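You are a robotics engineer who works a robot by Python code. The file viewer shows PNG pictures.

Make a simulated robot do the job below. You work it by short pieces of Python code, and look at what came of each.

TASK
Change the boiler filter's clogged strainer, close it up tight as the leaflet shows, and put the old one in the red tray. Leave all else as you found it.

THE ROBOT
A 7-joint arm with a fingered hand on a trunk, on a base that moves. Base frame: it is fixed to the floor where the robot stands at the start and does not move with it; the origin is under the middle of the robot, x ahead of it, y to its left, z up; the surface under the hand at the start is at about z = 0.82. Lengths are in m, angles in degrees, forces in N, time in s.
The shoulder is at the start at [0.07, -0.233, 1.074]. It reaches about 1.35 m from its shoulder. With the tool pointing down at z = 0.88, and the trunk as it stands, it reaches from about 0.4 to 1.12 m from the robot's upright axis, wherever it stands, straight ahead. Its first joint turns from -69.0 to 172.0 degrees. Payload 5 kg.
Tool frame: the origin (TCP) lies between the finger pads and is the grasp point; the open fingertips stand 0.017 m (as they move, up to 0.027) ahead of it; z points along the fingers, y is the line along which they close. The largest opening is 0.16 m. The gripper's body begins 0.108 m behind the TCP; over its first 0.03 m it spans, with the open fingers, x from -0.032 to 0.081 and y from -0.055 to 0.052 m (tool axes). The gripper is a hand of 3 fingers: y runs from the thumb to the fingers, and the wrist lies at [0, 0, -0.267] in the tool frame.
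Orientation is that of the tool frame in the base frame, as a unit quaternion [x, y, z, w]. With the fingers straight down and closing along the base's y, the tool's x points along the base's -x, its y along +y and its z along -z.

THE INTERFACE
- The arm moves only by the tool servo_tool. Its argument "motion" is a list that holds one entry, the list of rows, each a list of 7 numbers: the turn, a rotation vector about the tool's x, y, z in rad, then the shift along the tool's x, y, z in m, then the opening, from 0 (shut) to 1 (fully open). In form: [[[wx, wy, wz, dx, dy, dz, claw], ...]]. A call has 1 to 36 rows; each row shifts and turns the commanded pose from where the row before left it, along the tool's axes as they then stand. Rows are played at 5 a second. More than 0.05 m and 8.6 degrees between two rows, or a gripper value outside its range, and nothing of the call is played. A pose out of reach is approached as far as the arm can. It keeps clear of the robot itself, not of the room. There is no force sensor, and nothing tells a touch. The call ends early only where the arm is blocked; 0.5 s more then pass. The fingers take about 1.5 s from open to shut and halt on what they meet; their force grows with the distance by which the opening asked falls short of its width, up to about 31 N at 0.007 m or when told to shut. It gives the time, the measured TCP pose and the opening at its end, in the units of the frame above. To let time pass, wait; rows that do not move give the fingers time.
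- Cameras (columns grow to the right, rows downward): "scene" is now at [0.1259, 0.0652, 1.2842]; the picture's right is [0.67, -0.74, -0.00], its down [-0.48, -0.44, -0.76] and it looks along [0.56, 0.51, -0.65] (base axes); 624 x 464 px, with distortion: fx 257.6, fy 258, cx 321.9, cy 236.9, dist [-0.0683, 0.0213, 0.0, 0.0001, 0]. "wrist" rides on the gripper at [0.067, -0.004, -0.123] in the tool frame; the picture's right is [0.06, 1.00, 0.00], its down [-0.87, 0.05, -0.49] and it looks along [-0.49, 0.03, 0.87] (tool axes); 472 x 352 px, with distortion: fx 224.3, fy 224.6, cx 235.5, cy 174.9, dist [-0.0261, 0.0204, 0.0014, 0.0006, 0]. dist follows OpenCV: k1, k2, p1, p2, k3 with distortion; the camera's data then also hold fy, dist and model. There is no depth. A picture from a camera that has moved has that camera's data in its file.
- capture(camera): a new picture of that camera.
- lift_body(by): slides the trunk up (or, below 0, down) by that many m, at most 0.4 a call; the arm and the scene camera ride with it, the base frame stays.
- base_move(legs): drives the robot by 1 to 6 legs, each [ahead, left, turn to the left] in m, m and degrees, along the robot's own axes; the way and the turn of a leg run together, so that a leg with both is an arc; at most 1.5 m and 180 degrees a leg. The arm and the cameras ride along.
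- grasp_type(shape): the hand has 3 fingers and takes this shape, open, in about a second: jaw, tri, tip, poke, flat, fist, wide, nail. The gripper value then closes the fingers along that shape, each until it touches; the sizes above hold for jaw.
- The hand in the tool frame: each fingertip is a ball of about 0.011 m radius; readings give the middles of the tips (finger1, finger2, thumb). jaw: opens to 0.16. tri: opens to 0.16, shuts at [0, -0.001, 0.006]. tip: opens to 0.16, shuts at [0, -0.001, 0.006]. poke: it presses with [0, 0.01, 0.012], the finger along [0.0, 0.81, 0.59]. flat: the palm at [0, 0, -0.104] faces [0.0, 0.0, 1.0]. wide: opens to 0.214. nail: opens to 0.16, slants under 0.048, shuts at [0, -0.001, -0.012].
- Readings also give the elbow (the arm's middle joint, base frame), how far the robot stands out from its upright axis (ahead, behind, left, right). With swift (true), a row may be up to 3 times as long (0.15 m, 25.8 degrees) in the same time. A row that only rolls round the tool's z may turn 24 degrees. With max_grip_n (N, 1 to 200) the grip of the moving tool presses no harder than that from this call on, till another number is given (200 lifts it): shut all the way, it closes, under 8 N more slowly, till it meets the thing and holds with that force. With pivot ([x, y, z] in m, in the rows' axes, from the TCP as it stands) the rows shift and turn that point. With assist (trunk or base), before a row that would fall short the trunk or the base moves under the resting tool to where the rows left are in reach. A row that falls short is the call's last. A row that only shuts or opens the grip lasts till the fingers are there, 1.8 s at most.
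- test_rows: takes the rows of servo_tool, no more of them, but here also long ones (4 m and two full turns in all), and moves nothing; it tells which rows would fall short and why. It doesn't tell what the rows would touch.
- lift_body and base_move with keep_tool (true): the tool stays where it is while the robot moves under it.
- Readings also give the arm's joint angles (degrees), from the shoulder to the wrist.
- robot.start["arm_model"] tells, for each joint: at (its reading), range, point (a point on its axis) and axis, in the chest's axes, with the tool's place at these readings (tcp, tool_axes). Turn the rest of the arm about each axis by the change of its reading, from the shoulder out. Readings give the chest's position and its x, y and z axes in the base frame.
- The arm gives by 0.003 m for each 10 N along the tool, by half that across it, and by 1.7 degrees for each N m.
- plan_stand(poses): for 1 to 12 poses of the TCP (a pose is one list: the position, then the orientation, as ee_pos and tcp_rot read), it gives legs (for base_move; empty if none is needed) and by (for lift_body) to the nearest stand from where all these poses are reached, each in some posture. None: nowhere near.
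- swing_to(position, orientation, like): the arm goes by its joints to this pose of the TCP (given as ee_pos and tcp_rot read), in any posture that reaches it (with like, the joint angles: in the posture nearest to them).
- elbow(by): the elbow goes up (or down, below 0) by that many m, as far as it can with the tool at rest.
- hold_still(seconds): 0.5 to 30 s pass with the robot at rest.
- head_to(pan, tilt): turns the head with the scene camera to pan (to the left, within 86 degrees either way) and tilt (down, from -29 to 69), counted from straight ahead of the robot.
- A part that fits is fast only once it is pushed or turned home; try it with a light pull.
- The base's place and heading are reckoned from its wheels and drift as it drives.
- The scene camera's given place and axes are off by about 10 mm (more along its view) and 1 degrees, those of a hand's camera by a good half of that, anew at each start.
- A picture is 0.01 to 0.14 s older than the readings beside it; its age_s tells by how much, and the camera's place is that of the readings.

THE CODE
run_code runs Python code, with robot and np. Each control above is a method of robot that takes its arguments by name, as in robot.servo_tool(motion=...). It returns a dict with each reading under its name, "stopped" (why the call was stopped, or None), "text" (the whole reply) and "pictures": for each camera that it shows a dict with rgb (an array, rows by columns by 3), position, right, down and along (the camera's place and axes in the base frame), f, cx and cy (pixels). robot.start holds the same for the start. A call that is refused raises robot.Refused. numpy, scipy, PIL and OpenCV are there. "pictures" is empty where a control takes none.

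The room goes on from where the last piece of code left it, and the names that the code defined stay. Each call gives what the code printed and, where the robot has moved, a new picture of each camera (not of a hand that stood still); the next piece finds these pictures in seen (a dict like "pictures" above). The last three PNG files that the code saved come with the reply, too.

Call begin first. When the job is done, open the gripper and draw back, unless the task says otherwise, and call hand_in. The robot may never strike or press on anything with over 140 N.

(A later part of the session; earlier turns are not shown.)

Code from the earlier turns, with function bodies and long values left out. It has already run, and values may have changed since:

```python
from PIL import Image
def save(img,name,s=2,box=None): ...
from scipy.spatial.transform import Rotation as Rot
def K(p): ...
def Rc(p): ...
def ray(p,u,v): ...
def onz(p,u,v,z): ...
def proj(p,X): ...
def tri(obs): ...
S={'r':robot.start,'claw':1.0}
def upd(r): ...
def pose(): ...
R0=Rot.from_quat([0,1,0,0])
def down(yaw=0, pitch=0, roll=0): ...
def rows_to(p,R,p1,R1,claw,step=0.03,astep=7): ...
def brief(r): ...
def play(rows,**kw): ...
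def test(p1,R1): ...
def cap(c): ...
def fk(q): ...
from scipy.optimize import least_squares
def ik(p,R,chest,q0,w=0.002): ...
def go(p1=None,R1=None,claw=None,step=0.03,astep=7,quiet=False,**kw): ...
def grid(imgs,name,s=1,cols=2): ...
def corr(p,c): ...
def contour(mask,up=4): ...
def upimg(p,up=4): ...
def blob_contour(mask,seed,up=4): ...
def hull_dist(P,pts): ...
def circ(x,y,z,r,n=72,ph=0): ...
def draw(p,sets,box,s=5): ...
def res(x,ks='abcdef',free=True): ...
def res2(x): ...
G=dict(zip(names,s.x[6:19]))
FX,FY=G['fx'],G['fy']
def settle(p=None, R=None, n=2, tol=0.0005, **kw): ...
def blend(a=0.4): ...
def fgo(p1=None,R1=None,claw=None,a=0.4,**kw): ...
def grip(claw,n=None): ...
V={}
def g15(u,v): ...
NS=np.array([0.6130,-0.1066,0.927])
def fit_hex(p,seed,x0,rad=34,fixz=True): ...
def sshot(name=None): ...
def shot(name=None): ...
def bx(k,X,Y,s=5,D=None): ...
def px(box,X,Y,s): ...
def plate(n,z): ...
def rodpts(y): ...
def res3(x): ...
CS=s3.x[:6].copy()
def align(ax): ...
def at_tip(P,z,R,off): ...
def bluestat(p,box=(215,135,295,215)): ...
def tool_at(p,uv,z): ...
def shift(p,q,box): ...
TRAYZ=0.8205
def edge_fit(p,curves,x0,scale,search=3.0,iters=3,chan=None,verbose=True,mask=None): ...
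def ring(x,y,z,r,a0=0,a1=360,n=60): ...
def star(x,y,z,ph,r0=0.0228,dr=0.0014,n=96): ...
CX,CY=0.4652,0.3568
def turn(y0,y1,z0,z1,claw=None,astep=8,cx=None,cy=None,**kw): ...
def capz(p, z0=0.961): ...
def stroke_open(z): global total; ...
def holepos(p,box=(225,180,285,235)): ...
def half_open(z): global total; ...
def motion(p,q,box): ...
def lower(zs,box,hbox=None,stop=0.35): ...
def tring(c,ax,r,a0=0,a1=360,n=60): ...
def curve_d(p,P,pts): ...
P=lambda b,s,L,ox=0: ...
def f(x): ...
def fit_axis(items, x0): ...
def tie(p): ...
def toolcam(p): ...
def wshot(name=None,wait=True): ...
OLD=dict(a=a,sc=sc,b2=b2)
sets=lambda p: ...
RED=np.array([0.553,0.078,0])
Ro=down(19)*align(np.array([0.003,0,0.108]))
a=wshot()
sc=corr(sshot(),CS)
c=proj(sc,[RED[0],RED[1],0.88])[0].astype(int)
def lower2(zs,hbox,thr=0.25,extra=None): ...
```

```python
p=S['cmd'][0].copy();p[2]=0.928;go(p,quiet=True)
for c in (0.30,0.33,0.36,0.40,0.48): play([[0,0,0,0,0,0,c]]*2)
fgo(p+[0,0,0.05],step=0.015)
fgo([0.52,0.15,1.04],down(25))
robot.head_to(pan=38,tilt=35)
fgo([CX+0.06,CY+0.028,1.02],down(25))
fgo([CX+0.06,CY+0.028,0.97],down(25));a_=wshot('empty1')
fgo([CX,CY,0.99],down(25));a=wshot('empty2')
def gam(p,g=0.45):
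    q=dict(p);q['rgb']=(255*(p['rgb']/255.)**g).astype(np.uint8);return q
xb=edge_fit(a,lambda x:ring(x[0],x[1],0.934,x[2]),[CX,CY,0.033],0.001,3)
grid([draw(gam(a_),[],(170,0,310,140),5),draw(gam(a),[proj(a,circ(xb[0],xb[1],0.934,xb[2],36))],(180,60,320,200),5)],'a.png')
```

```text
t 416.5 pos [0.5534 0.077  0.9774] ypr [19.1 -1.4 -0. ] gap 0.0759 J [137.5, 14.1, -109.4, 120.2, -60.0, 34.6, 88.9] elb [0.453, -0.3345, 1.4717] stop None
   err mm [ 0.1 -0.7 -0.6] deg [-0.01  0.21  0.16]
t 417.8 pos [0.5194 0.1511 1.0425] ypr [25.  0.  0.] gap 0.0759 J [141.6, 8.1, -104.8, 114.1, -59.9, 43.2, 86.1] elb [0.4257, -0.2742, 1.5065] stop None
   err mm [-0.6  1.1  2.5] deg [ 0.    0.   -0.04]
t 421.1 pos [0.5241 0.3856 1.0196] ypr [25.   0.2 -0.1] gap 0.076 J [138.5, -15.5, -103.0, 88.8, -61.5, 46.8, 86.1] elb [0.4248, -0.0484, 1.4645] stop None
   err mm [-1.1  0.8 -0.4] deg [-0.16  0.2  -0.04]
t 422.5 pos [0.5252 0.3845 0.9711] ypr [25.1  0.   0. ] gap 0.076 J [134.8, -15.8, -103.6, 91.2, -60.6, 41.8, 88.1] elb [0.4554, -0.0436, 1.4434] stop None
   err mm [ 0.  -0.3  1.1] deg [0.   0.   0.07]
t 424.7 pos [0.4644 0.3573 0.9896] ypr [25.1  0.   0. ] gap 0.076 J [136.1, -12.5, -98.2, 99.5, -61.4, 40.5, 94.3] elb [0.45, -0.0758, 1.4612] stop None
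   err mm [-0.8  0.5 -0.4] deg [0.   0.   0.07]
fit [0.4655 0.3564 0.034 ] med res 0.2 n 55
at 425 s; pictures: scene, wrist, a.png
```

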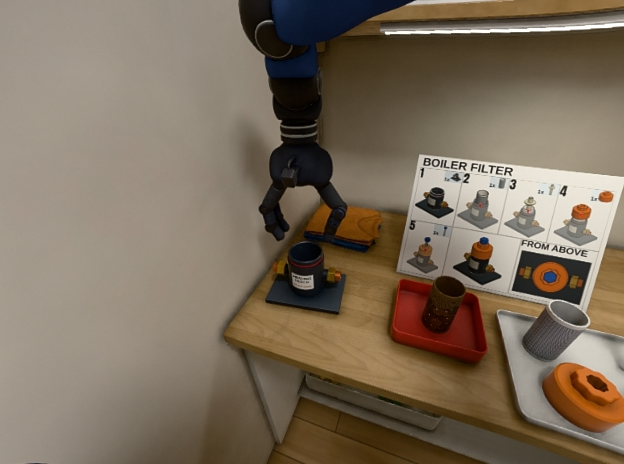

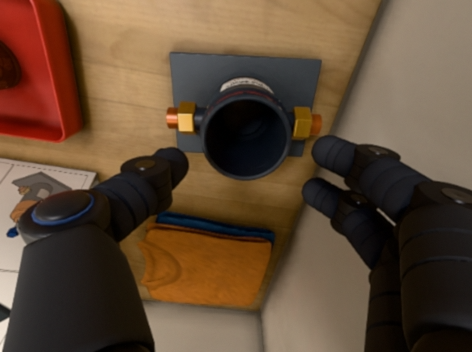

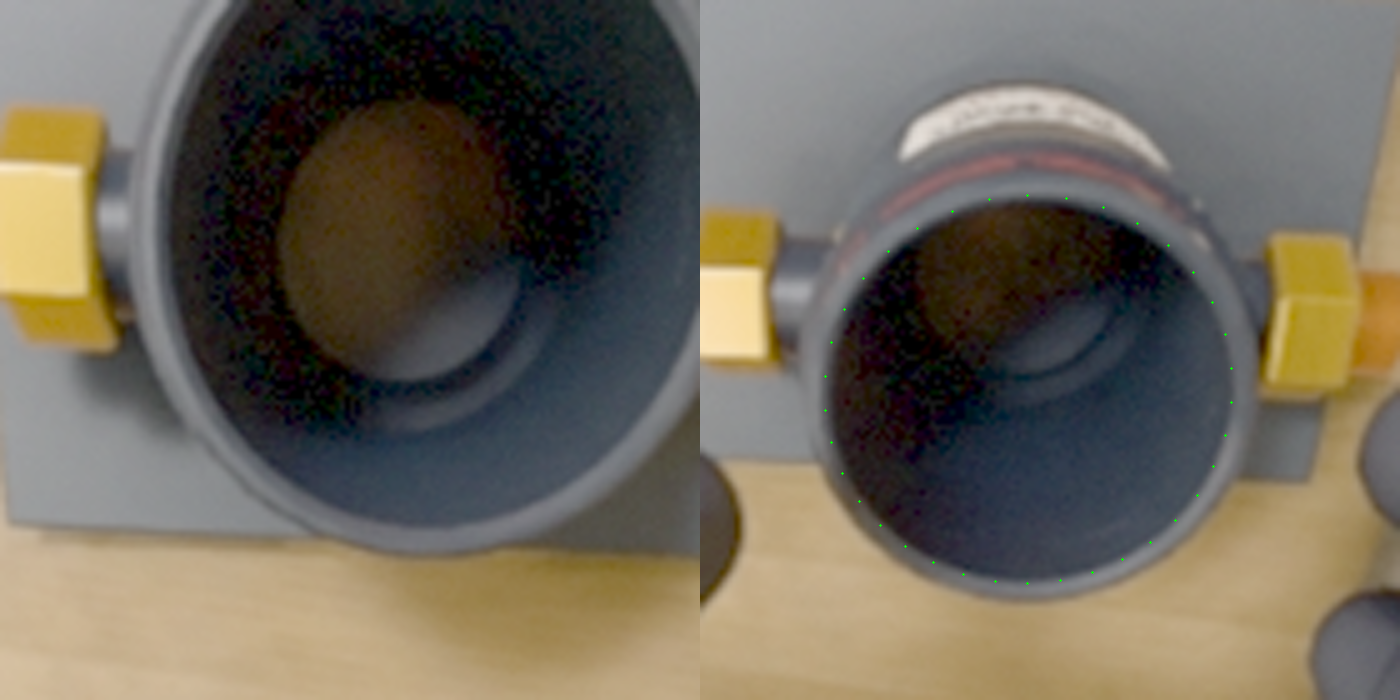

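```python
xb1=edge_fit(a_,lambda x:ring(x[0],x[1],0.934,x[2]),[0.4655,0.3564,0.034],0.001,3)
fgo([CX,CY-0.02,1.05],down(22))
robot.head_to(pan=5,tilt=38)
fgo([0.54,0.08,1.05],down(19))
fgo([NS[0],NS[1],1.03],down(19))
fgo([NS[0],NS[1],0.97],down(19),step=0.02)
a=wshot('new0');sc=corr(sshot(),CS)
xn=edge_fit(a,lambda x:ring(x[0],x[1],0.9275,x[2]),[NS[0],NS[1],0.0265],0.001,3)
c=proj(sc,[NS[0],NS[1],0.89])[0].astype(int)
sets=lambda p:[proj(p,circ(xn[0],xn[1],0.9275,xn[2],30)),proj(p,circ(xn[0],xn[1],TRAYZ,0.028,30))]
print(a['tcp'][0],S['cmd'][0])
grid([draw(sc,sets(sc),(c[0]-50,c[1]-50,c[0]+50,c[1]+50),7),draw(a,sets(a),(180,60,320,200),5)],'a.png')
```

```text
fit [0.4637 0.355  0.0346] med res 0.19 n 55
t 426.4 pos [0.4653 0.3358 1.0506] ypr [22.1 -0.3  0.2] gap 0.076 J [139.6, -9.2, -96.2, 99.1, -63.9, 45.0, 94.5] elb [0.4285, -0.1091, 1.4869] stop None
   err mm [ 0.1 -1.   0.6] deg [ 0.27 -0.18  0.15]
t 430.1 pos [0.5383 0.0796 1.0494] ypr [18.9  0.  -0.1] gap 0.0761 J [140.1, 15.1, -104.3, 116.9, -66.0, 42.2, 85.7] elb [0.4315, -0.3442, 1.4929] stop None
   err mm [-1.7 -0.4 -0.6] deg [-0.11 -0.02 -0.11]
t 432.7 pos [ 0.6132 -0.1056  1.03  ] ypr [18.9  0.  -0.2] gap 0.0761 J [141.7, 29.8, -116.4, 118.6, -70.7, 38.9, 65.9] elb [0.3935, -0.4802, 1.4609] stop None
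   err mm [0.2 1.  0. ] deg [-0.23 -0.04 -0.11]
t 433.9 pos [ 0.6135 -0.1058  0.9702] ypr [18.9  0.  -0.1] gap 0.0761 J [137.6, 30.2, -117.6, 121.6, -67.8, 33.2, 68.9] elb [0.4212, -0.4873, 1.4315] stop None
   err mm [0.5 0.8 0.2] deg [-0.11 -0.02 -0.11]
fit [ 0.6153 -0.1048  0.0266] med res 0.18 n 60
[ 0.6134 -0.1059  0.9708] [ 0.6132 -0.1063  0.9701]
at 434 s; pictures: scene, wrist, a.png
```

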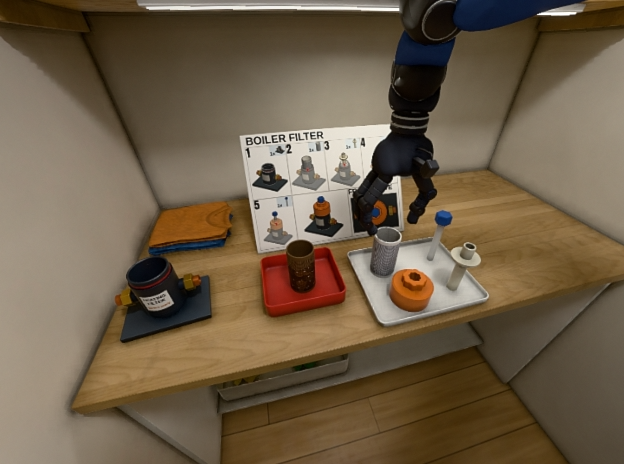

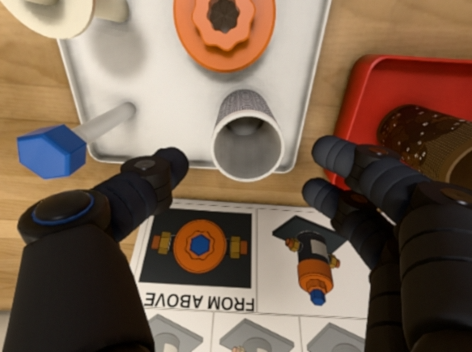

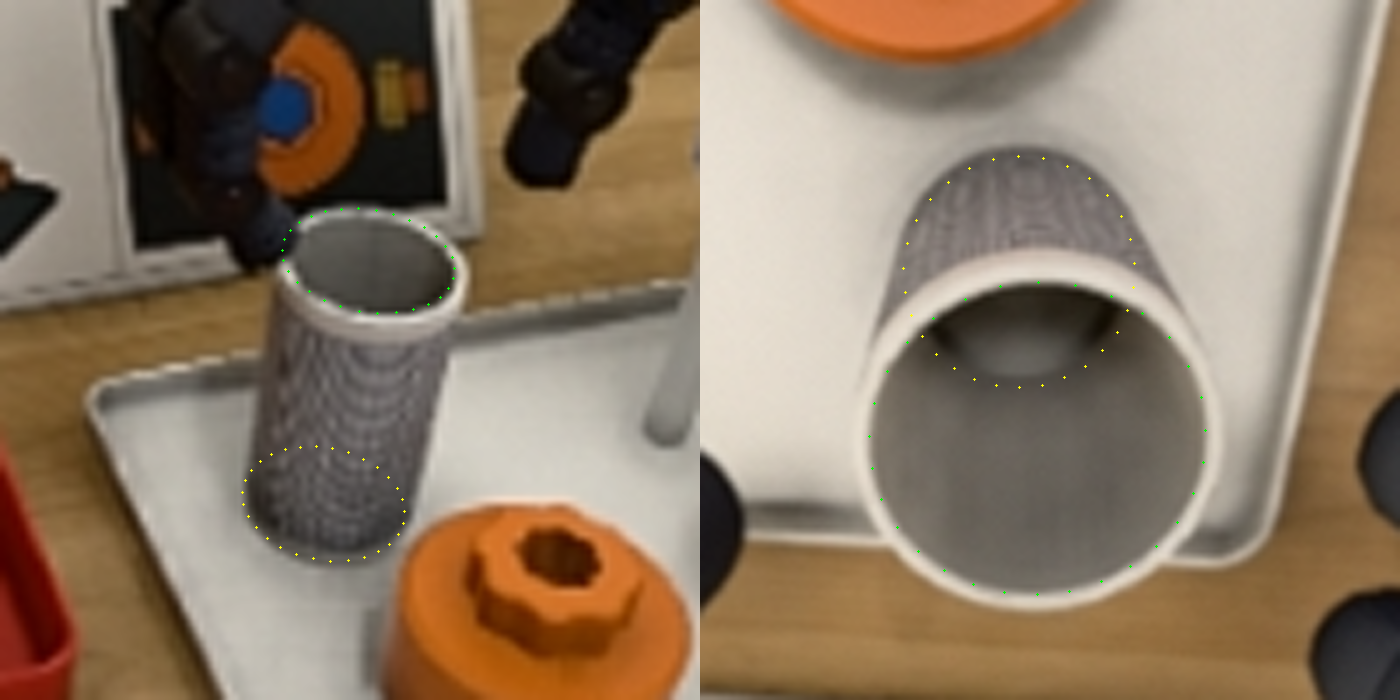

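```python
S['cmd']=(a['tcp'][0].copy(),S['cmd'][1])
Rg=down(19);pg=np.array([0.6147,-0.1050,0.9285])-Rg.apply([0,0.001,0])
go(pg,Rg,0.46,step=0.01)
a0=wshot('new1')
grip(0.0,10)
a1=wshot('new2')
go(pg+[0,0,0.02],step=0.004)
a2=wshot('new3');print(S['r']['fingertips'])
fgo(pg+[0,0,0.16],step=0.02)
a3=wshot('new4')
grid([draw(q,[],(180,80,320,230),4) for q in (a0,a1,a2,a3)],'a.png')
```

```text
t 435.7 pos [ 0.6146 -0.1071  0.9287] ypr [18.9  0.  -0.1] gap 0.0737 J [134.6, 30.2, -118.7, 122.9, -66.1, 29.1, 70.2] elb [0.4397, -0.4872, 1.4139] stop None
   err mm [-0.4 -1.2  0.2] deg [-0.11 -0.02 -0.11]
t 438.0 pos [ 0.6147 -0.1071  0.9285] ypr [18.9  0.  -0.1] gap 0.0508 J [134.6, 30.2, -118.7, 122.9, -66.1, 29.1, 70.1] elb [0.4397, -0.4872, 1.4139] stop None
   tips [[0.0155, 0.0353, 0.0058], [-0.0152, 0.0365, 0.0061], [0.0004, -0.0372, 0.0048]]
t 440.2 pos [ 0.6133 -0.1074  0.9472] ypr [18.9  0.  -0.1] gap 0.0503 J [136.2, 30.2, -118.4, 122.3, -66.7, 31.1, 69.5] elb [0.4297, -0.4883, 1.4256] stop None
   err mm [-1.7 -1.5 -1.3] deg [-0.11 -0.02 -0.11]
[[0.0155, 0.0353, 0.0058], [-0.0152, 0.0365, 0.0061], [-0.0003, -0.0374, 0.0049]]
t 442.7 pos [ 0.6154 -0.107   1.0875] ypr [18.9 -0.1 -0. ] gap 0.0503 J [146.8, 28.7, -118.0, 114.9, -71.9, 44.7, 62.1] elb [0.3638, -0.4735, 1.4899] stop None
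   err mm [ 0.4 -1.1 -1. ] deg [ 0.02 -0.11 -0.11]
at 443 s; pictures: scene, wrist, a.png
```

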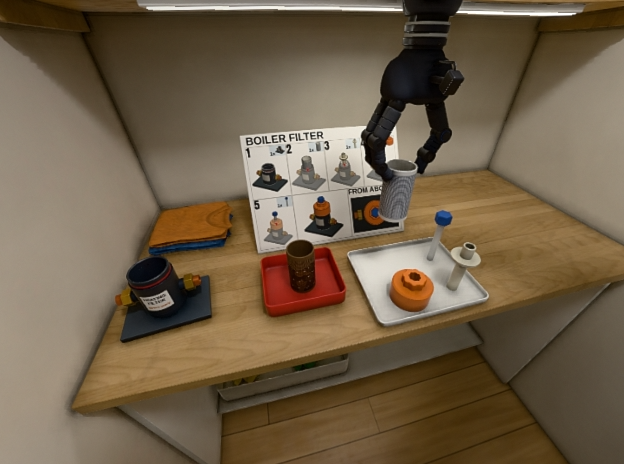

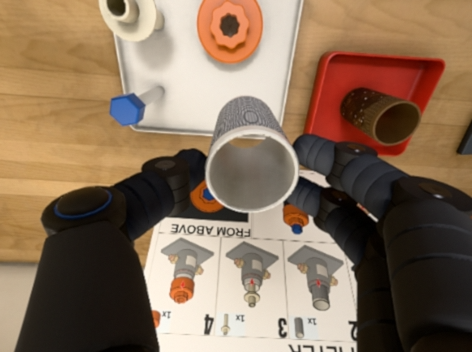

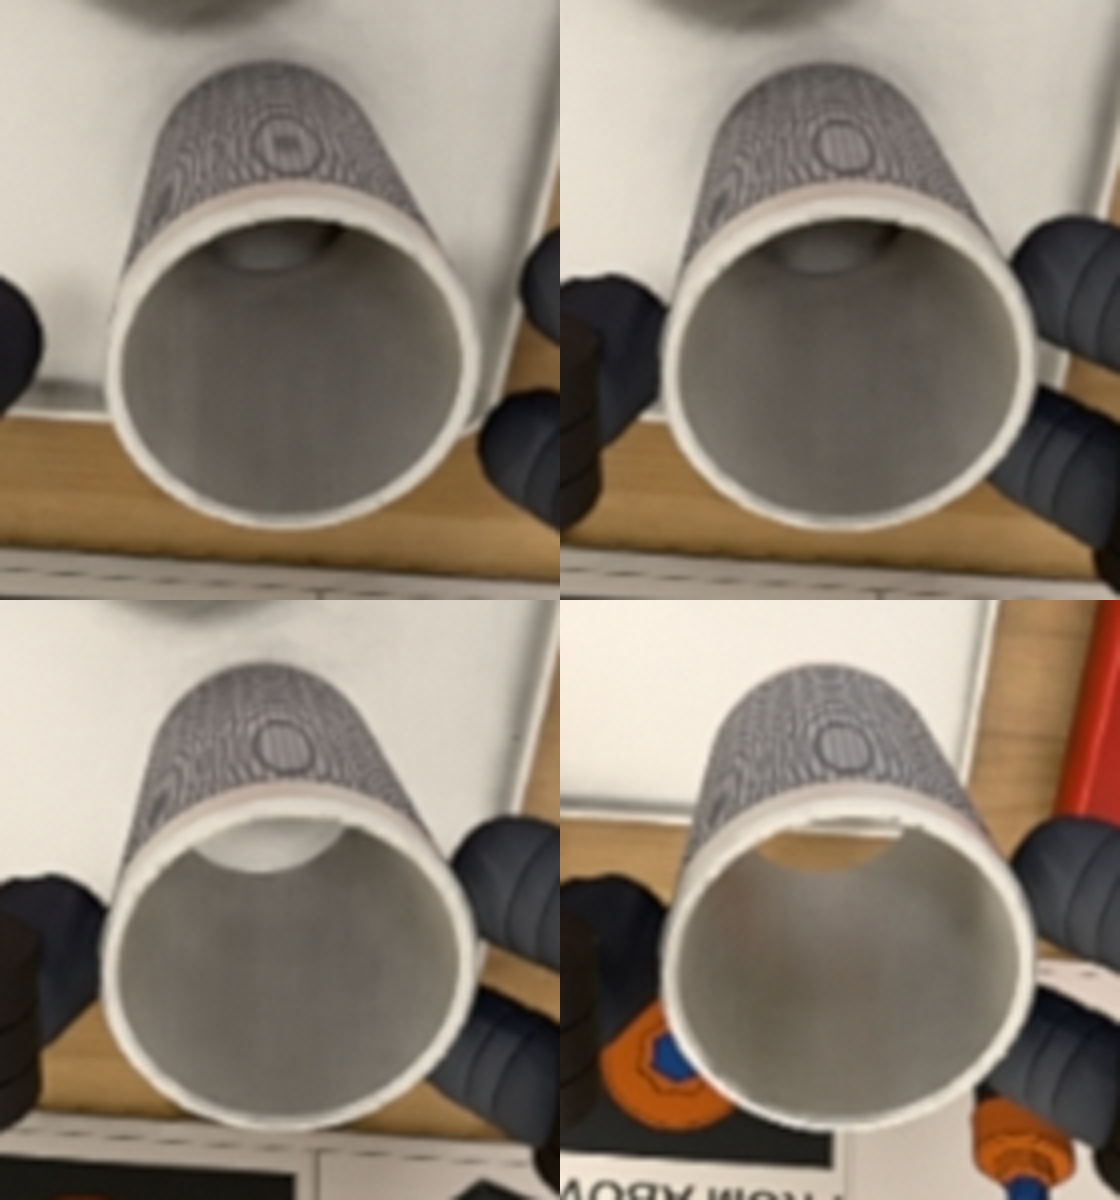

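```python
t=toolcam(a2)
xt=edge_fit(t,lambda x:ring(x[0],x[1],x[2],0.0266),[0,0.001,0.0],0.001,3)
xbt=edge_fit(t,lambda x:ring(x[0],x[1],xt[2]+0.108,x[2],-75,75),[0,0.001,0.029],0.001,3)
xbt2=edge_fit(t,lambda x:(lambda A,B:(np.r_[A[0],B[0]],np.r_[A[1],B[1]]))(ring(x[0],x[1],xt[2]+0.108,0.029,-75,75),ring(x[0],x[1],xt[2]+0.108,0.0266,140,220,30)),[0,0.001],0.001,3)
NTOP=xt.copy();NBOT=np.r_[xbt2,xt[2]+0.108]
BX,BY=0.4652,0.3562
Rn=down(25)*align(NBOT-NTOP);print(np.degrees((NBOT-NTOP)[:2]/0.108))
fgo([0.52,0.10,1.10],down(22))
robot.head_to(pan=38,tilt=35)
fgo(at_tip([BX,BY],0.985,Rn,NBOT),Rn)
fgo(at_tip([BX,BY],0.944,Rn,NBOT),Rn,step=0.01)
a=wshot('ins0');sc=corr(sshot(),CS)
def body_rel(a,r=0.0342,z=0.934,half=85):
    yaw=(a['tcp'][1]*R0.inv()).as_euler('ZYX',degrees=True)[0]
    return edge_fit(a,lambda x:ring(x[0],x[1],z,r,yaw+180-half,yaw+180+half),[BX,BY],0.001,3)
xb=body_rel(a);tp,tR=a['tcp'];bw_=tp+tR.apply(NBOT);print('strainer bottom',bw_)
c=proj(sc,[FX,FY,0.96])[0].astype(int)
sets=lambda p:[proj(p,circ(xb[0],xb[1],0.934,0.0342,36)),proj(p,circ(*bw_,0.029,30))]
grid([draw(sc,sets(sc),(c[0]-50,c[1]-50,c[0]+50,c[1]+50),7),draw(gam(a,0.6),sets(a),(195,60,295,160),7)],'a.png')
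```

```text
fit [-0.0011  0.0013  0.0004] med res 0.2 n 60
fit [-0.0022  0.0013  0.0303] med res 0.14 n 60
fit [-0.0006  0.001 ] med res 0.19 n 88
[ 0.2291 -0.1527]
t 445.2 pos [0.5181 0.0969 1.1005] ypr [22.1 -0.2 -0. ] gap 0.0503 J [144.6, 13.8, -102.9, 114.7, -65.8, 47.8, 83.2] elb [0.3989, -0.335, 1.5202] stop None
   err mm [-1.9 -3.1  0.5] deg [ 0.04 -0.23  0.15]
t 448.8 pos [0.4651 0.3559 1.0935] ypr [25.  -0.3 -0.2] gap 0.0503 J [143.9, -10.9, -97.0, 94.3, -63.8, 50.3, 89.3] elb [0.3937, -0.0908, 1.5123] stop None
   err mm [0.3 1.3 0.1] deg [-0.27 -0.22 -0.04]
t 450.2 pos [0.4644 0.3551 1.052 ] ypr [25.1 -0.   0.1] gap 0.0503 J [140.9, -11.1, -97.4, 97.0, -62.0, 46.5, 92.1] elb [0.4166, -0.088, 1.4929] stop None
   err mm [-0.4  0.5 -0.4] deg [-0.12  0.17  0.07]
fit [0.4645 0.3563] med res 0.18 n 56
strainer bottom [0.4645 0.3573 0.9437]
at 451 s; pictures: scene, wrist, a.png
```

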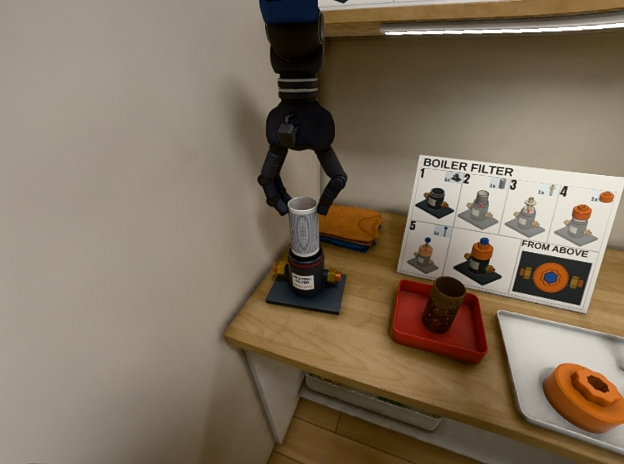

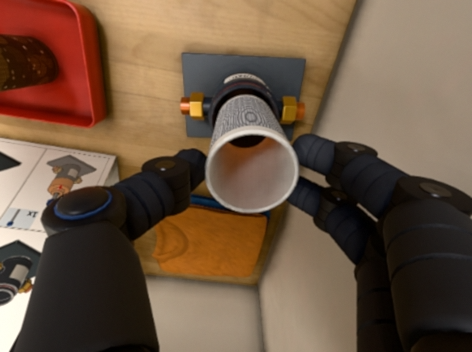

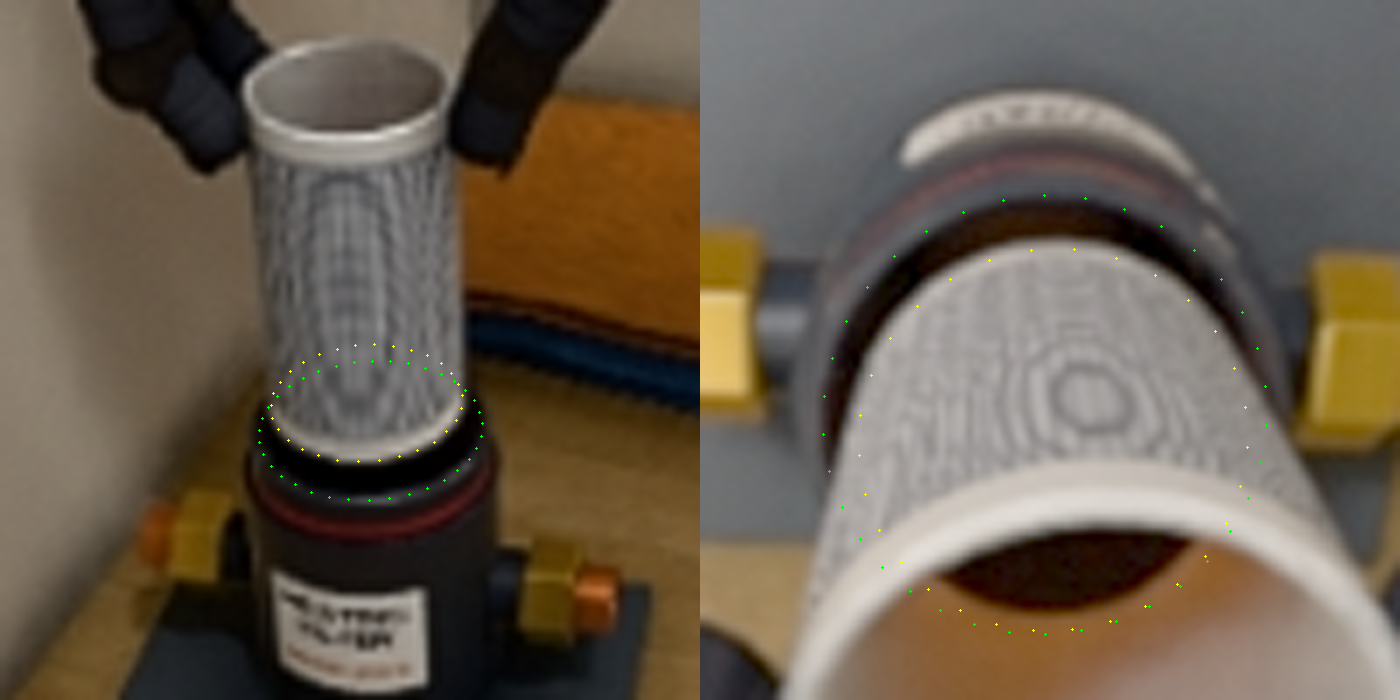

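```python
def nudge(d,**kw): return go(S['cmd'][0]+np.array(d,float),quiet=True,step=0.008,**kw)
nudge([*(xb-bw_[:2]),0])
nudge([0,0,-0.04]);a=wshot();xb=body_rel(a);bw_=a['tcp'][0]+a['tcp'][1].apply(NBOT);print(bw_,(xb-bw_[:2])*1000)
nudge([0,0,-0.035]);a=wshot();xb=body_rel(a,half=70);bw_=a['tcp'][0]+a['tcp'][1].apply(NBOT);print(bw_,(xb-bw_[:2])*1000)
brief(S['r'])
sc=corr(sshot(),CS)
sets=lambda p:[proj(p,circ(xb[0],xb[1],0.934,0.0342,36)),proj(p,circ(*(a['tcp'][0]+a['tcp'][1].apply(NTOP)),0.0266,30))]
grid([draw(sc,sets(sc),(c[0]-50,c[1]-50,c[0]+50,c[1]+50),7),draw(gam(a,0.6),sets(a),(180,80,320,220),5)],'a.png')
```

```text
fit [0.4638 0.3569] med res 0.18 n 56
[0.4637 0.3573 0.9038] [ 0.0791 -0.3727]
fit [0.4648 0.3565] med res 0.38 n 57
[0.4641 0.3559 0.8685] [0.7181 0.6035]
t 455.3 pos [0.4646 0.3549 0.9762] ypr [25.1 -0.   0.2] gap 0.0491 J [135.6, -12.2, -98.9, 100.8, -59.9, 39.4, 95.5] elb [0.4504, -0.0794, 1.4613] stop None
at 455 s; pictures: scene, wrist, a.png
```

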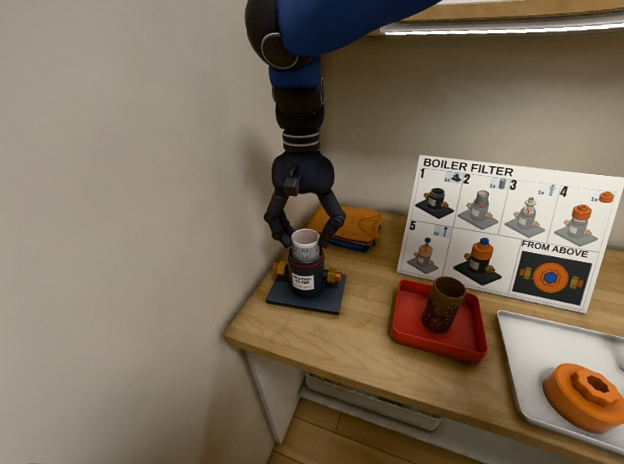

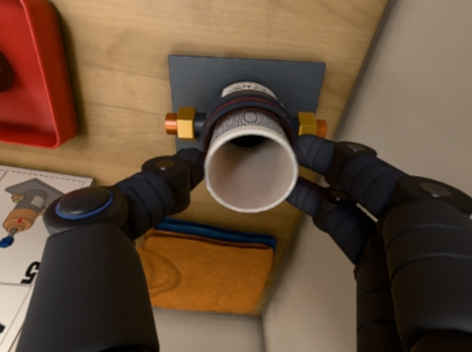

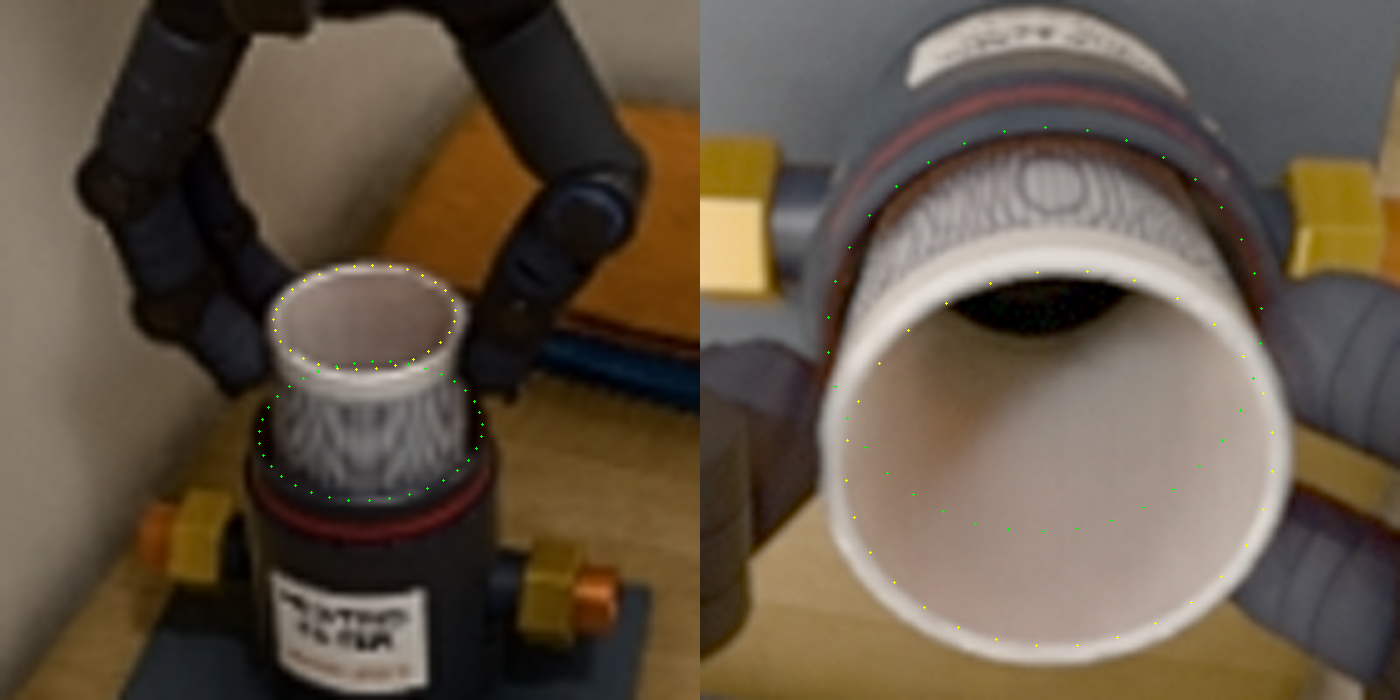

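```python
def strainer_state(a,verbose=False):
    t=toolcam(a)
    xt=edge_fit(t,lambda x:ring(x[0],x[1],x[2],0.0266),NTOP,0.001,2.5,verbose=False)
    xb_=edge_fit(t,lambda x:ring(x[0],x[1],xt[2]+0.108,0.0266,140,220,30),NBOT[:2],0.001,2.5,verbose=False)
    return xt,xb_
xt,xb_=strainer_state(a);print(xt,xb_)
tp,tR=a['tcp'];bw_=tp+tR.apply(np.r_[xb_,xt[2]+0.108]);print(bw_,xb)
nudge([*(0.6*(xb-bw_[:2])),-0.006])
ref=wshot()
for i in range(10):
    nudge([0,0,-0.002]);a=wshot();xt,xb_=strainer_state(a);h=motion(ref,a,(205,165,300,218))
    print('cmd',S['cmd'][0][2].round(4),'tcp',a['tcp'][0],'top',xt,'bot',xb_,'held',h.round(2))
    if np.hypot(*h)>0.4: break
```

```text
[-0.0013  0.0006  0.0008] [-0.0002  0.0026]
[0.463  0.3572 0.8681] [0.4648 0.3565]
cmd 0.9692 tcp [0.4654 0.3539 0.9691] top [-0.0013  0.0006  0.0008] bot [-0.0002  0.0023] held [0.01 0.01]
cmd 0.9672 tcp [0.4656 0.355  0.9675] top [-0.0015  0.001   0.0008] bot [0.0002 0.0017] held [0.41 0.21]
at 458 s; pictures: scene, wrist
```

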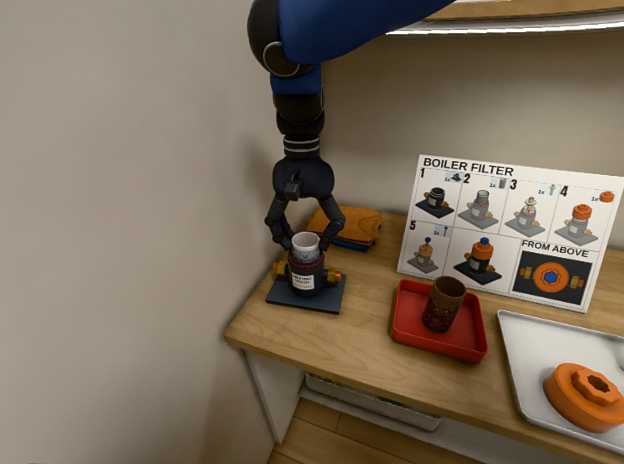

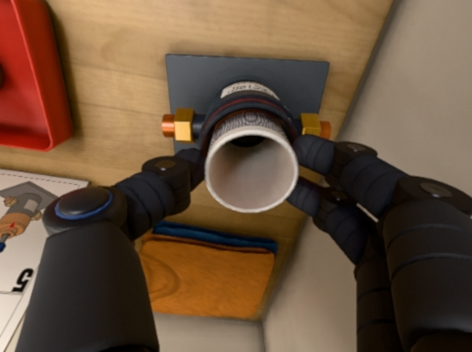

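```python
ref=a
for i in range(9):
    nudge([0,0,-0.002]);a=wshot();xt,xb_=strainer_state(a);h=motion(ref,a,(205,165,300,218))
    print('cmd',S['cmd'][0][2].round(4),'tcp',a['tcp'][0],'top',xt,'bot',xb_,'held',h.round(2))
    if xt[2]<0.0 or a['tcp'][0][2]-S['cmd'][0][2]>0.0025: break
sc=corr(sshot(),CS)
grid([draw(OLD['sc'],[],(c[0]-50,c[1]-40,c[0]+50,c[1]+60),7),draw(sc,[],(c[0]-50,c[1]-40,c[0]+50,c[1]+60),7)],'a.png')
```

```text
cmd 0.9652 tcp [0.465  0.354  0.9657] top [-0.0015  0.001   0.0008] bot [0.     0.0016] held [-0.02  0.03]
cmd 0.9632 tcp [0.4661 0.3534 0.9635] top [-0.0015  0.001   0.0008] bot [-0.0002  0.0016] held [-0.03  0.04]
cmd 0.9612 tcp [0.4648 0.3543 0.9617] top [-0.0015  0.001   0.0008] bot [-0.0004  0.0019] held [-0.02  0.06]
cmd 0.9592 tcp [0.4658 0.3537 0.9599] top [-0.0014  0.001   0.0008] bot [-0.0017  0.0008] held [-0.05  0.1 ]
cmd 0.9572 tcp [0.465  0.3536 0.9579] top [-0.0014  0.0009  0.0006] bot [-0.0043  0.0033] held [-0.17  0.14]
cmd 0.9552 tcp [0.4658 0.3534 0.9581] top [-0.0014  0.0009  0.0004] bot [-0.0035 -0.0015] held [-0.08  0.24]
at 465 s; pictures: scene, wrist, a.png
```

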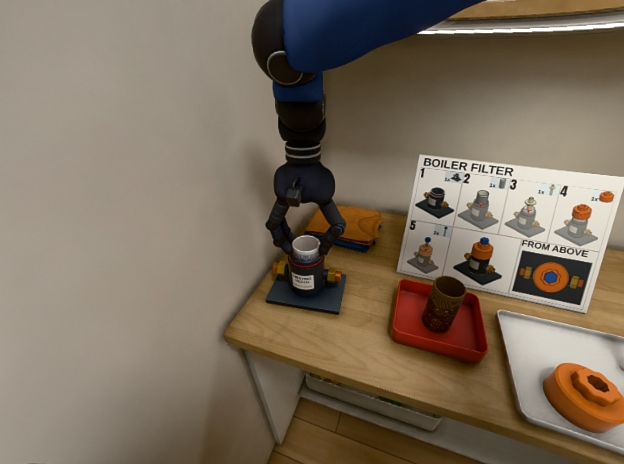

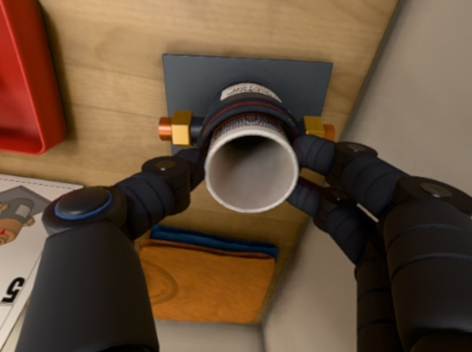

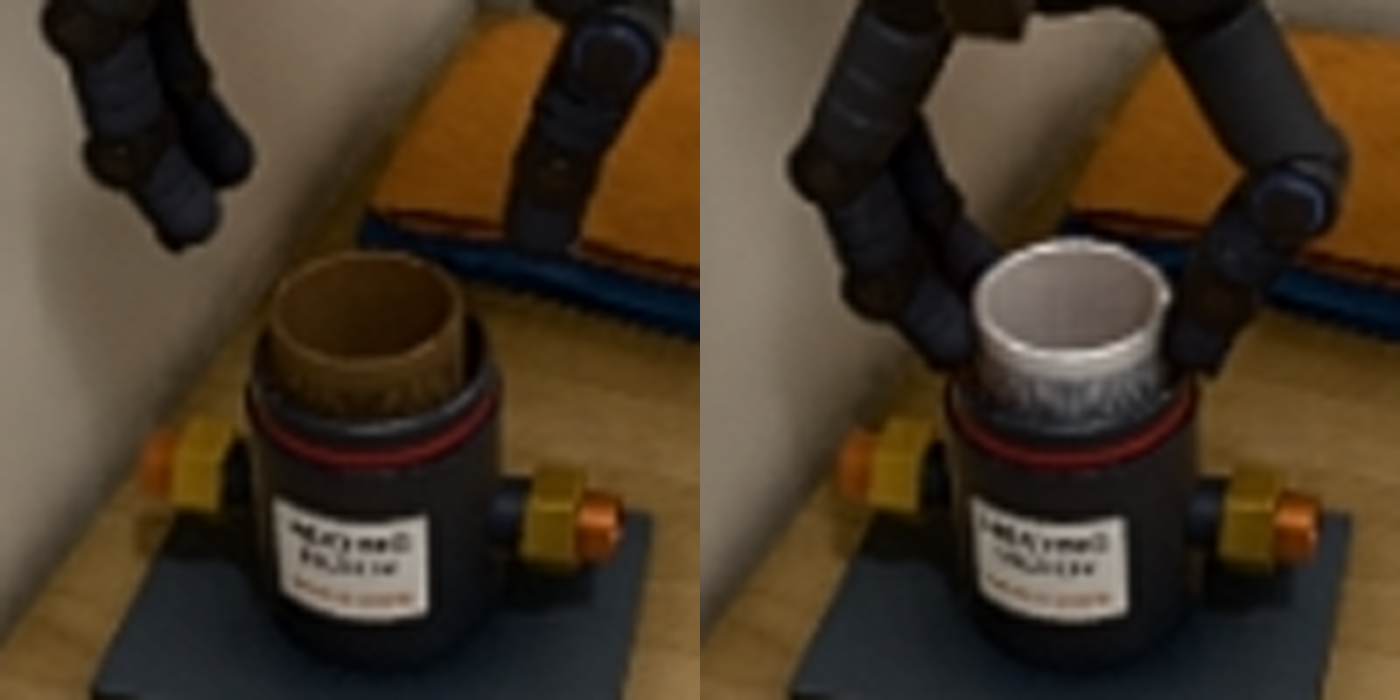

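```python
def plate_pose(p):
    # refine the picture's position against the fixed plate's edges and the body's rim
    def curves(x):
        P=[];Q=[]
        for A,B in (('FR','FL'),('FR','BR'),('FL','BL')):
            z=0.8215 if A+B=='FRFL' else 0.8265
            a_,b_=plate(A,z),plate(B,z);tt=np.linspace(0.04,0.96 if A+B=='FRFL' else 0.3,30 if A+B=='FRFL' else 12)[:,None]
            P.append(a_+(b_-a_)*tt+x);Q.append(a_+(b_-a_)*(tt+0.01)+x)
        return np.concatenate(P),np.concatenate(Q)
    return edge_fit(p,curves,[0.001,-0.001,0],0.001,3,verbose=False)
now=wshot('ins1')
for k in ('old0','old1','old2','old3','ins1'):
    p=V[k];t=toolcam(p);z0=p['tcp'][0][2]-0.955 if k!='old3' else 0
    xt=edge_fit(t,lambda x:ring(x[0],x[1],x[2],0.0266),[-0.0005,0.0015,z0],0.001,2.5,verbose=False)
    w=p['tcp'][0]+p['tcp'][1].apply(xt);pp=plate_pose(p)
    print(k,'tool',xt,'world',w,'plate shift',pp,'rel',w-pp)
    if k=='old1': im1=draw(gam(p,0.7),[proj(t,circ(*xt,0.0266,40))],(150,40,350,230),3.5)
grid([im1,draw(gam(now,0.7),[proj(t,circ(*xt,0.0266,40))],(150,40,350,230),3.5)],'a.png')
```

```text
old0 tool [0.0002 0.0014 0.0461] world [0.465  0.3576 0.9545] plate shift [ 0.001 -0.001  0.   ] rel [0.464  0.3586 0.9545]
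old1 tool [ 0.0001  0.0019 -0.0012] world [0.4649 0.3575 0.9549] plate shift [ 0.001 -0.001  0.   ] rel [0.4639 0.3585 0.9549]
old2 tool [0.0002 0.0024 0.0002] world [0.4648 0.3581 0.9552] plate shift [ 0.001 -0.001  0.   ] rel [0.4638 0.3591 0.9552]
old3 tool [0.0001 0.0022 0.0008] world [0.4652 0.3576 0.9713] plate shift [ 0.001 -0.001  0.   ] rel [0.4642 0.3586 0.9713]
ins1 tool [-0.0014  0.0009  0.0006] world [0.4666 0.3549 0.9576] plate shift [ 0.001 -0.001  0.   ] rel [0.4656 0.3559 0.9576]
at 465 s; pictures: scene, wrist, a.png
```

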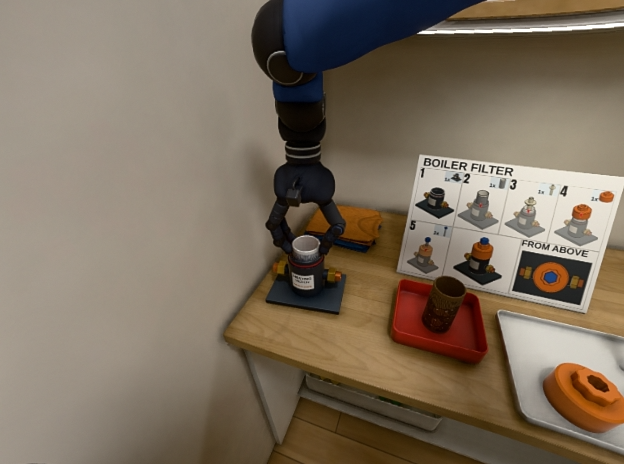

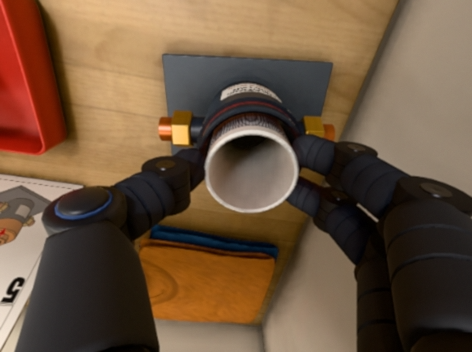

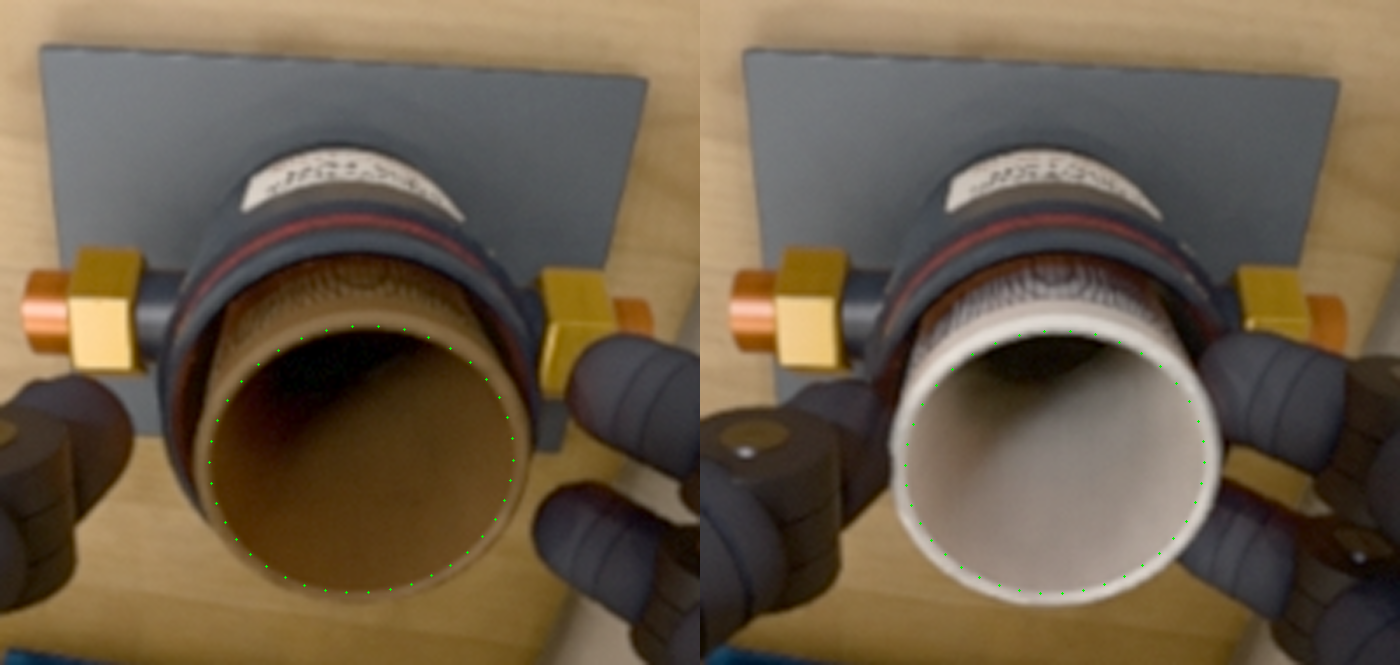

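```python
PU=np.array([np.cos(G['pyaw']),np.sin(G['pyaw']),0]);PV=np.array([-PU[1],PU[0],0]);PO=np.array([BX,BY,0])
def plate(n,z): return PO+PU*0.0605*(1 if n[0]=='B' else -1)+PV*0.0862*(1 if n[1]=='L' else -1)+[0,0,z]
def plate_curves(x):
    P=[];Q=[]
    for A,B in (('FR','FL'),('FR','BR'),('FL','BL')):
        z=0.8236
        a_,b_=plate(A,z),plate(B,z);tt=np.linspace(0.04,0.96 if A+B=='FRFL' else 0.38,30 if A+B=='FRFL' else 20)[:,None]
        P.append(a_+(b_-a_)*tt+x);Q.append(a_+(b_-a_)*(tt+0.01)+x)
    return np.concatenate(P),np.concatenate(Q)
def plate_pose(p): return edge_fit(p,plate_curves,[0,0,0],0.001,3,verbose=False)
def rim_rel(p,z0=0.0,x0=(-0.0005,0.0015)):
    t=toolcam(p);xt=edge_fit(t,lambda x:ring(x[0],x[1],x[2],0.0266),[*x0,z0],0.001,2.5,verbose=False)
    w=p['tcp'][0]+p['tcp'][1].apply(xt);pp=plate_pose(p);return xt,w-pp,pp
for k in ('old0','old1','old2','ins1'):
    p=V[k];print(k,*rim_rel(p,p['tcp'][0][2]-0.955))
for k in ('empty2','slv0','cap0','ins0'):
    p=V[k];pp=plate_pose(p);print(k,pp)
p=V['empty2'];pp=plate_pose(p);print(edge_fit(p,lambda x:ring(x[0],x[1],x[2],0.034),[BX,BY,0.934],0.001,3)-pp)
p=V['empty1'];xb1=edge_fit(p,lambda x:ring(x[0],x[1],0.934,x[2]),[0.4655,0.3564,0.034],0.001,3)
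sets=[proj(p,circ(xb1[0],xb1[1],0.848,r,40)) for r in (0.025,0.030,0.034)]
Image.fromarray(np.concatenate([draw(gam(p,0.35),[],(190,0,310,110),6),draw(gam(p,0.35),sets,(190,0,310,110),6)],1)).save('a.png')
```

```text
old0 [0.0002 0.0014 0.0461] [0.466  0.3579 0.9491] [-0.001  -0.0002  0.0053]
old1 [ 0.0001  0.0019 -0.0012] [0.466  0.3579 0.9498] [-0.001  -0.0004  0.0051]
old2 [0.0002 0.0024 0.0002] [0.4657 0.3587 0.9499] [-0.0009 -0.0005  0.0053]
ins1 [-0.0014  0.0009  0.0006] [0.4675 0.3563 0.9524] [-0.0009 -0.0015  0.0051]
empty2 [-0.0013 -0.0006  0.0049]
slv0 [-0.0024 -0.0008  0.005 ]
cap0 [-0.0014  0.001   0.0053]
ins0 [-0.002  -0.0008  0.0044]
fit [0.4656 0.3564 0.934 ] med res 0.2 n 53
[0.4668 0.357  0.9291]
fit [0.4637 0.355  0.0346] med res 0.19 n 55
at 465 s; pictures: a.png
```

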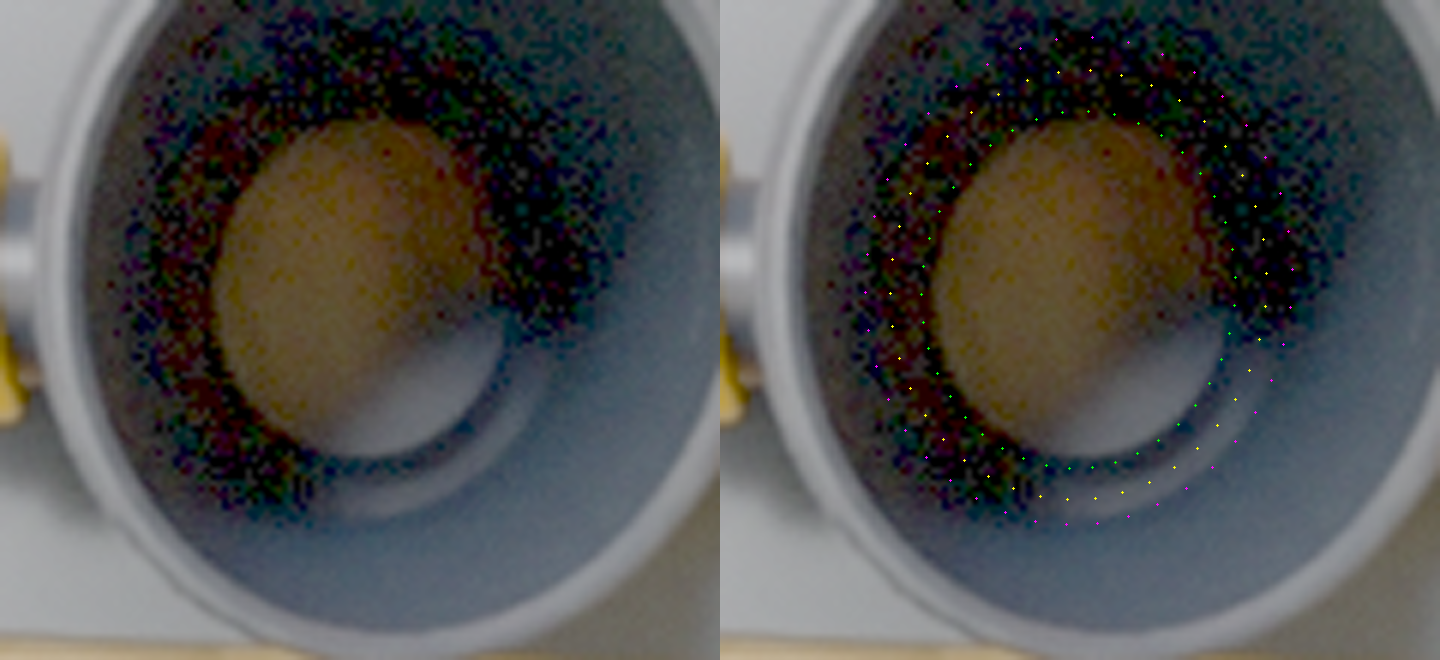

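```python
def st(tag=''):
    a=wshot();xt,w,pp=rim_rel(a);print(tag,'cmd',S['cmd'][0],'tcp',a['tcp'][0],'tool',xt,'rim/plate',w);return a
grip(0.0,20);st('grip')
p,R=S['cmd']
for d in (12,-12,0):
    go(p,Rot.from_euler('z',d,degrees=True)*R,astep=4,quiet=True)
    if d==0: st('twist')
```

```text
t 465.9 pos [0.4659 0.3548 0.9572] ypr [25.1 -0.1  0.6] gap 0.05 J [134.4, -12.5, -99.8, 101.5, -58.8, 37.7, 96.2] elb [0.4609, -0.0744, 1.4454] stop None
   tips [[0.015, 0.0356, 0.0066], [-0.0151, 0.0344, 0.0061], [0.0003, -0.0361, 0.0051]]
grip cmd [0.4657 0.3533 0.9552] tcp [0.466  0.354  0.9579] tool [-0.0013  0.0014  0.0001] rim/plate [0.4672 0.3567 0.9528]
twist cmd [0.4657 0.3533 0.9552] tcp [0.4659 0.3544 0.9578] tool [-0.0014  0.0014  0.0002] rim/plate [0.4678 0.3572 0.9527]
at 471 s; pictures: scene, wrist
```

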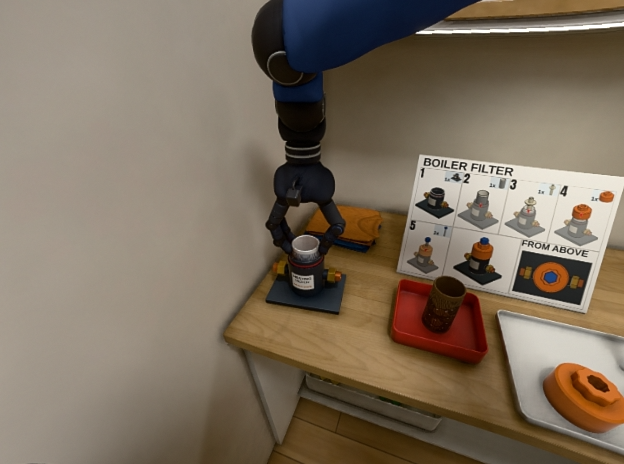

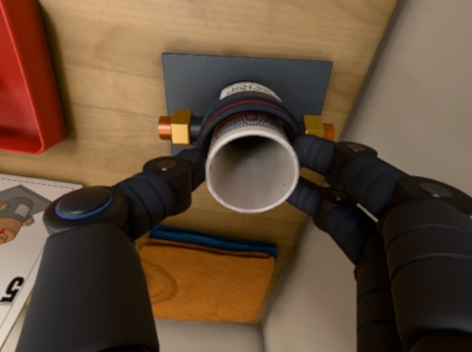

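```python
e1,e2=V['empty1'],V['empty2']
c1=np.r_[edge_fit(e1,lambda x:ring(x[0],x[1],0.934,x[2]),[0.4655,0.3564,0.034],0.001,3)[:2]];c2=np.array([0.4656,0.3564])
for nm,l1,l2 in (('disc',[(213,300),(365,457),(504,335),(365,118),(270,420),(450,425),(250,180)],[(217,270),(325,372),(405,325),(250,340),(380,358)]),
  ('in',[(400,482),(470,445),(520,365)],[(330,384),(400,352),(420,320)]),('out',[(400,517),(500,455),(545,380)],[(330,403),(410,368),(440,320)])):
    p1_=P((190,0),6,l1) if callable(P) else None;p2_=P((180,60),5,l2)
    s=least_squares(lambda x:np.r_[curve_d(e1,circ(*c1,x[0],x[1],300),p1_),curve_d(e2,circ(*c2,x[0],x[1],300),p2_)],[0.85,0.025],x_scale=0.001);print(nm,s.x,s.fun.round(1))
# lengths from wrist pictures (in hand)
for k in ('old4','ins0'):
    t=toolcam(V[k]);xt=edge_fit(t,lambda x:ring(x[0],x[1],x[2],0.0266),[-0.0005,0.0015,0],0.001,2.5,verbose=False)
    def cv_(x):
        A=ring(x[0],x[1],x[2],0.0298,-60,60);B=ring(x[0],x[1],x[2],0.0266,145,215,30);return np.r_[A[0],B[0]],np.r_[A[1],B[1]]
    xb_=edge_fit(t,cv_,[0.004 if k=='old4' else 0,0.001,0.108],0.001,3);print(k,xt,xb_,xb_[2]-xt[2])
grid([draw(gam(e2,0.35),[],(205,90,295,180),7),draw(gam(V['old4'],0.6),[],(205,80,295,170),7),draw(gam(V['ins0'],0.8),[],(205,80,295,170),7),draw(gam(e1,0.35),[],(205,5,295,95),7)],'a.png')
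```

```text
fit [0.4637 0.355  0.0346] med res 0.19 n 55
disc [0.8518 0.0232] [ 0.2  0.2 -0.6 -0.7  0.9 -0.6 -0.1  0.3  0.6 -0.6  1.9 -1.1]
in [0.8412 0.0295] [ 0.3 -0.4  0.   0.1 -0.3  0.4]
out [0.8396 0.0348] [-0.2 -0.2  0.2 -0.1 -0.3  0.7]
fit [0.0001 0.0007 0.1189] med res 0.2 n 88
old4 [0.0003 0.0022 0.0006] [0.0001 0.0007 0.1189] 0.11831765970352343
fit [-0.0005  0.0008  0.1086] med res 0.19 n 90
ins0 [-0.001   0.0012  0.0001] [-0.0005  0.0008  0.1086] 0.10856105868565126
at 471 s; pictures: a.png
```

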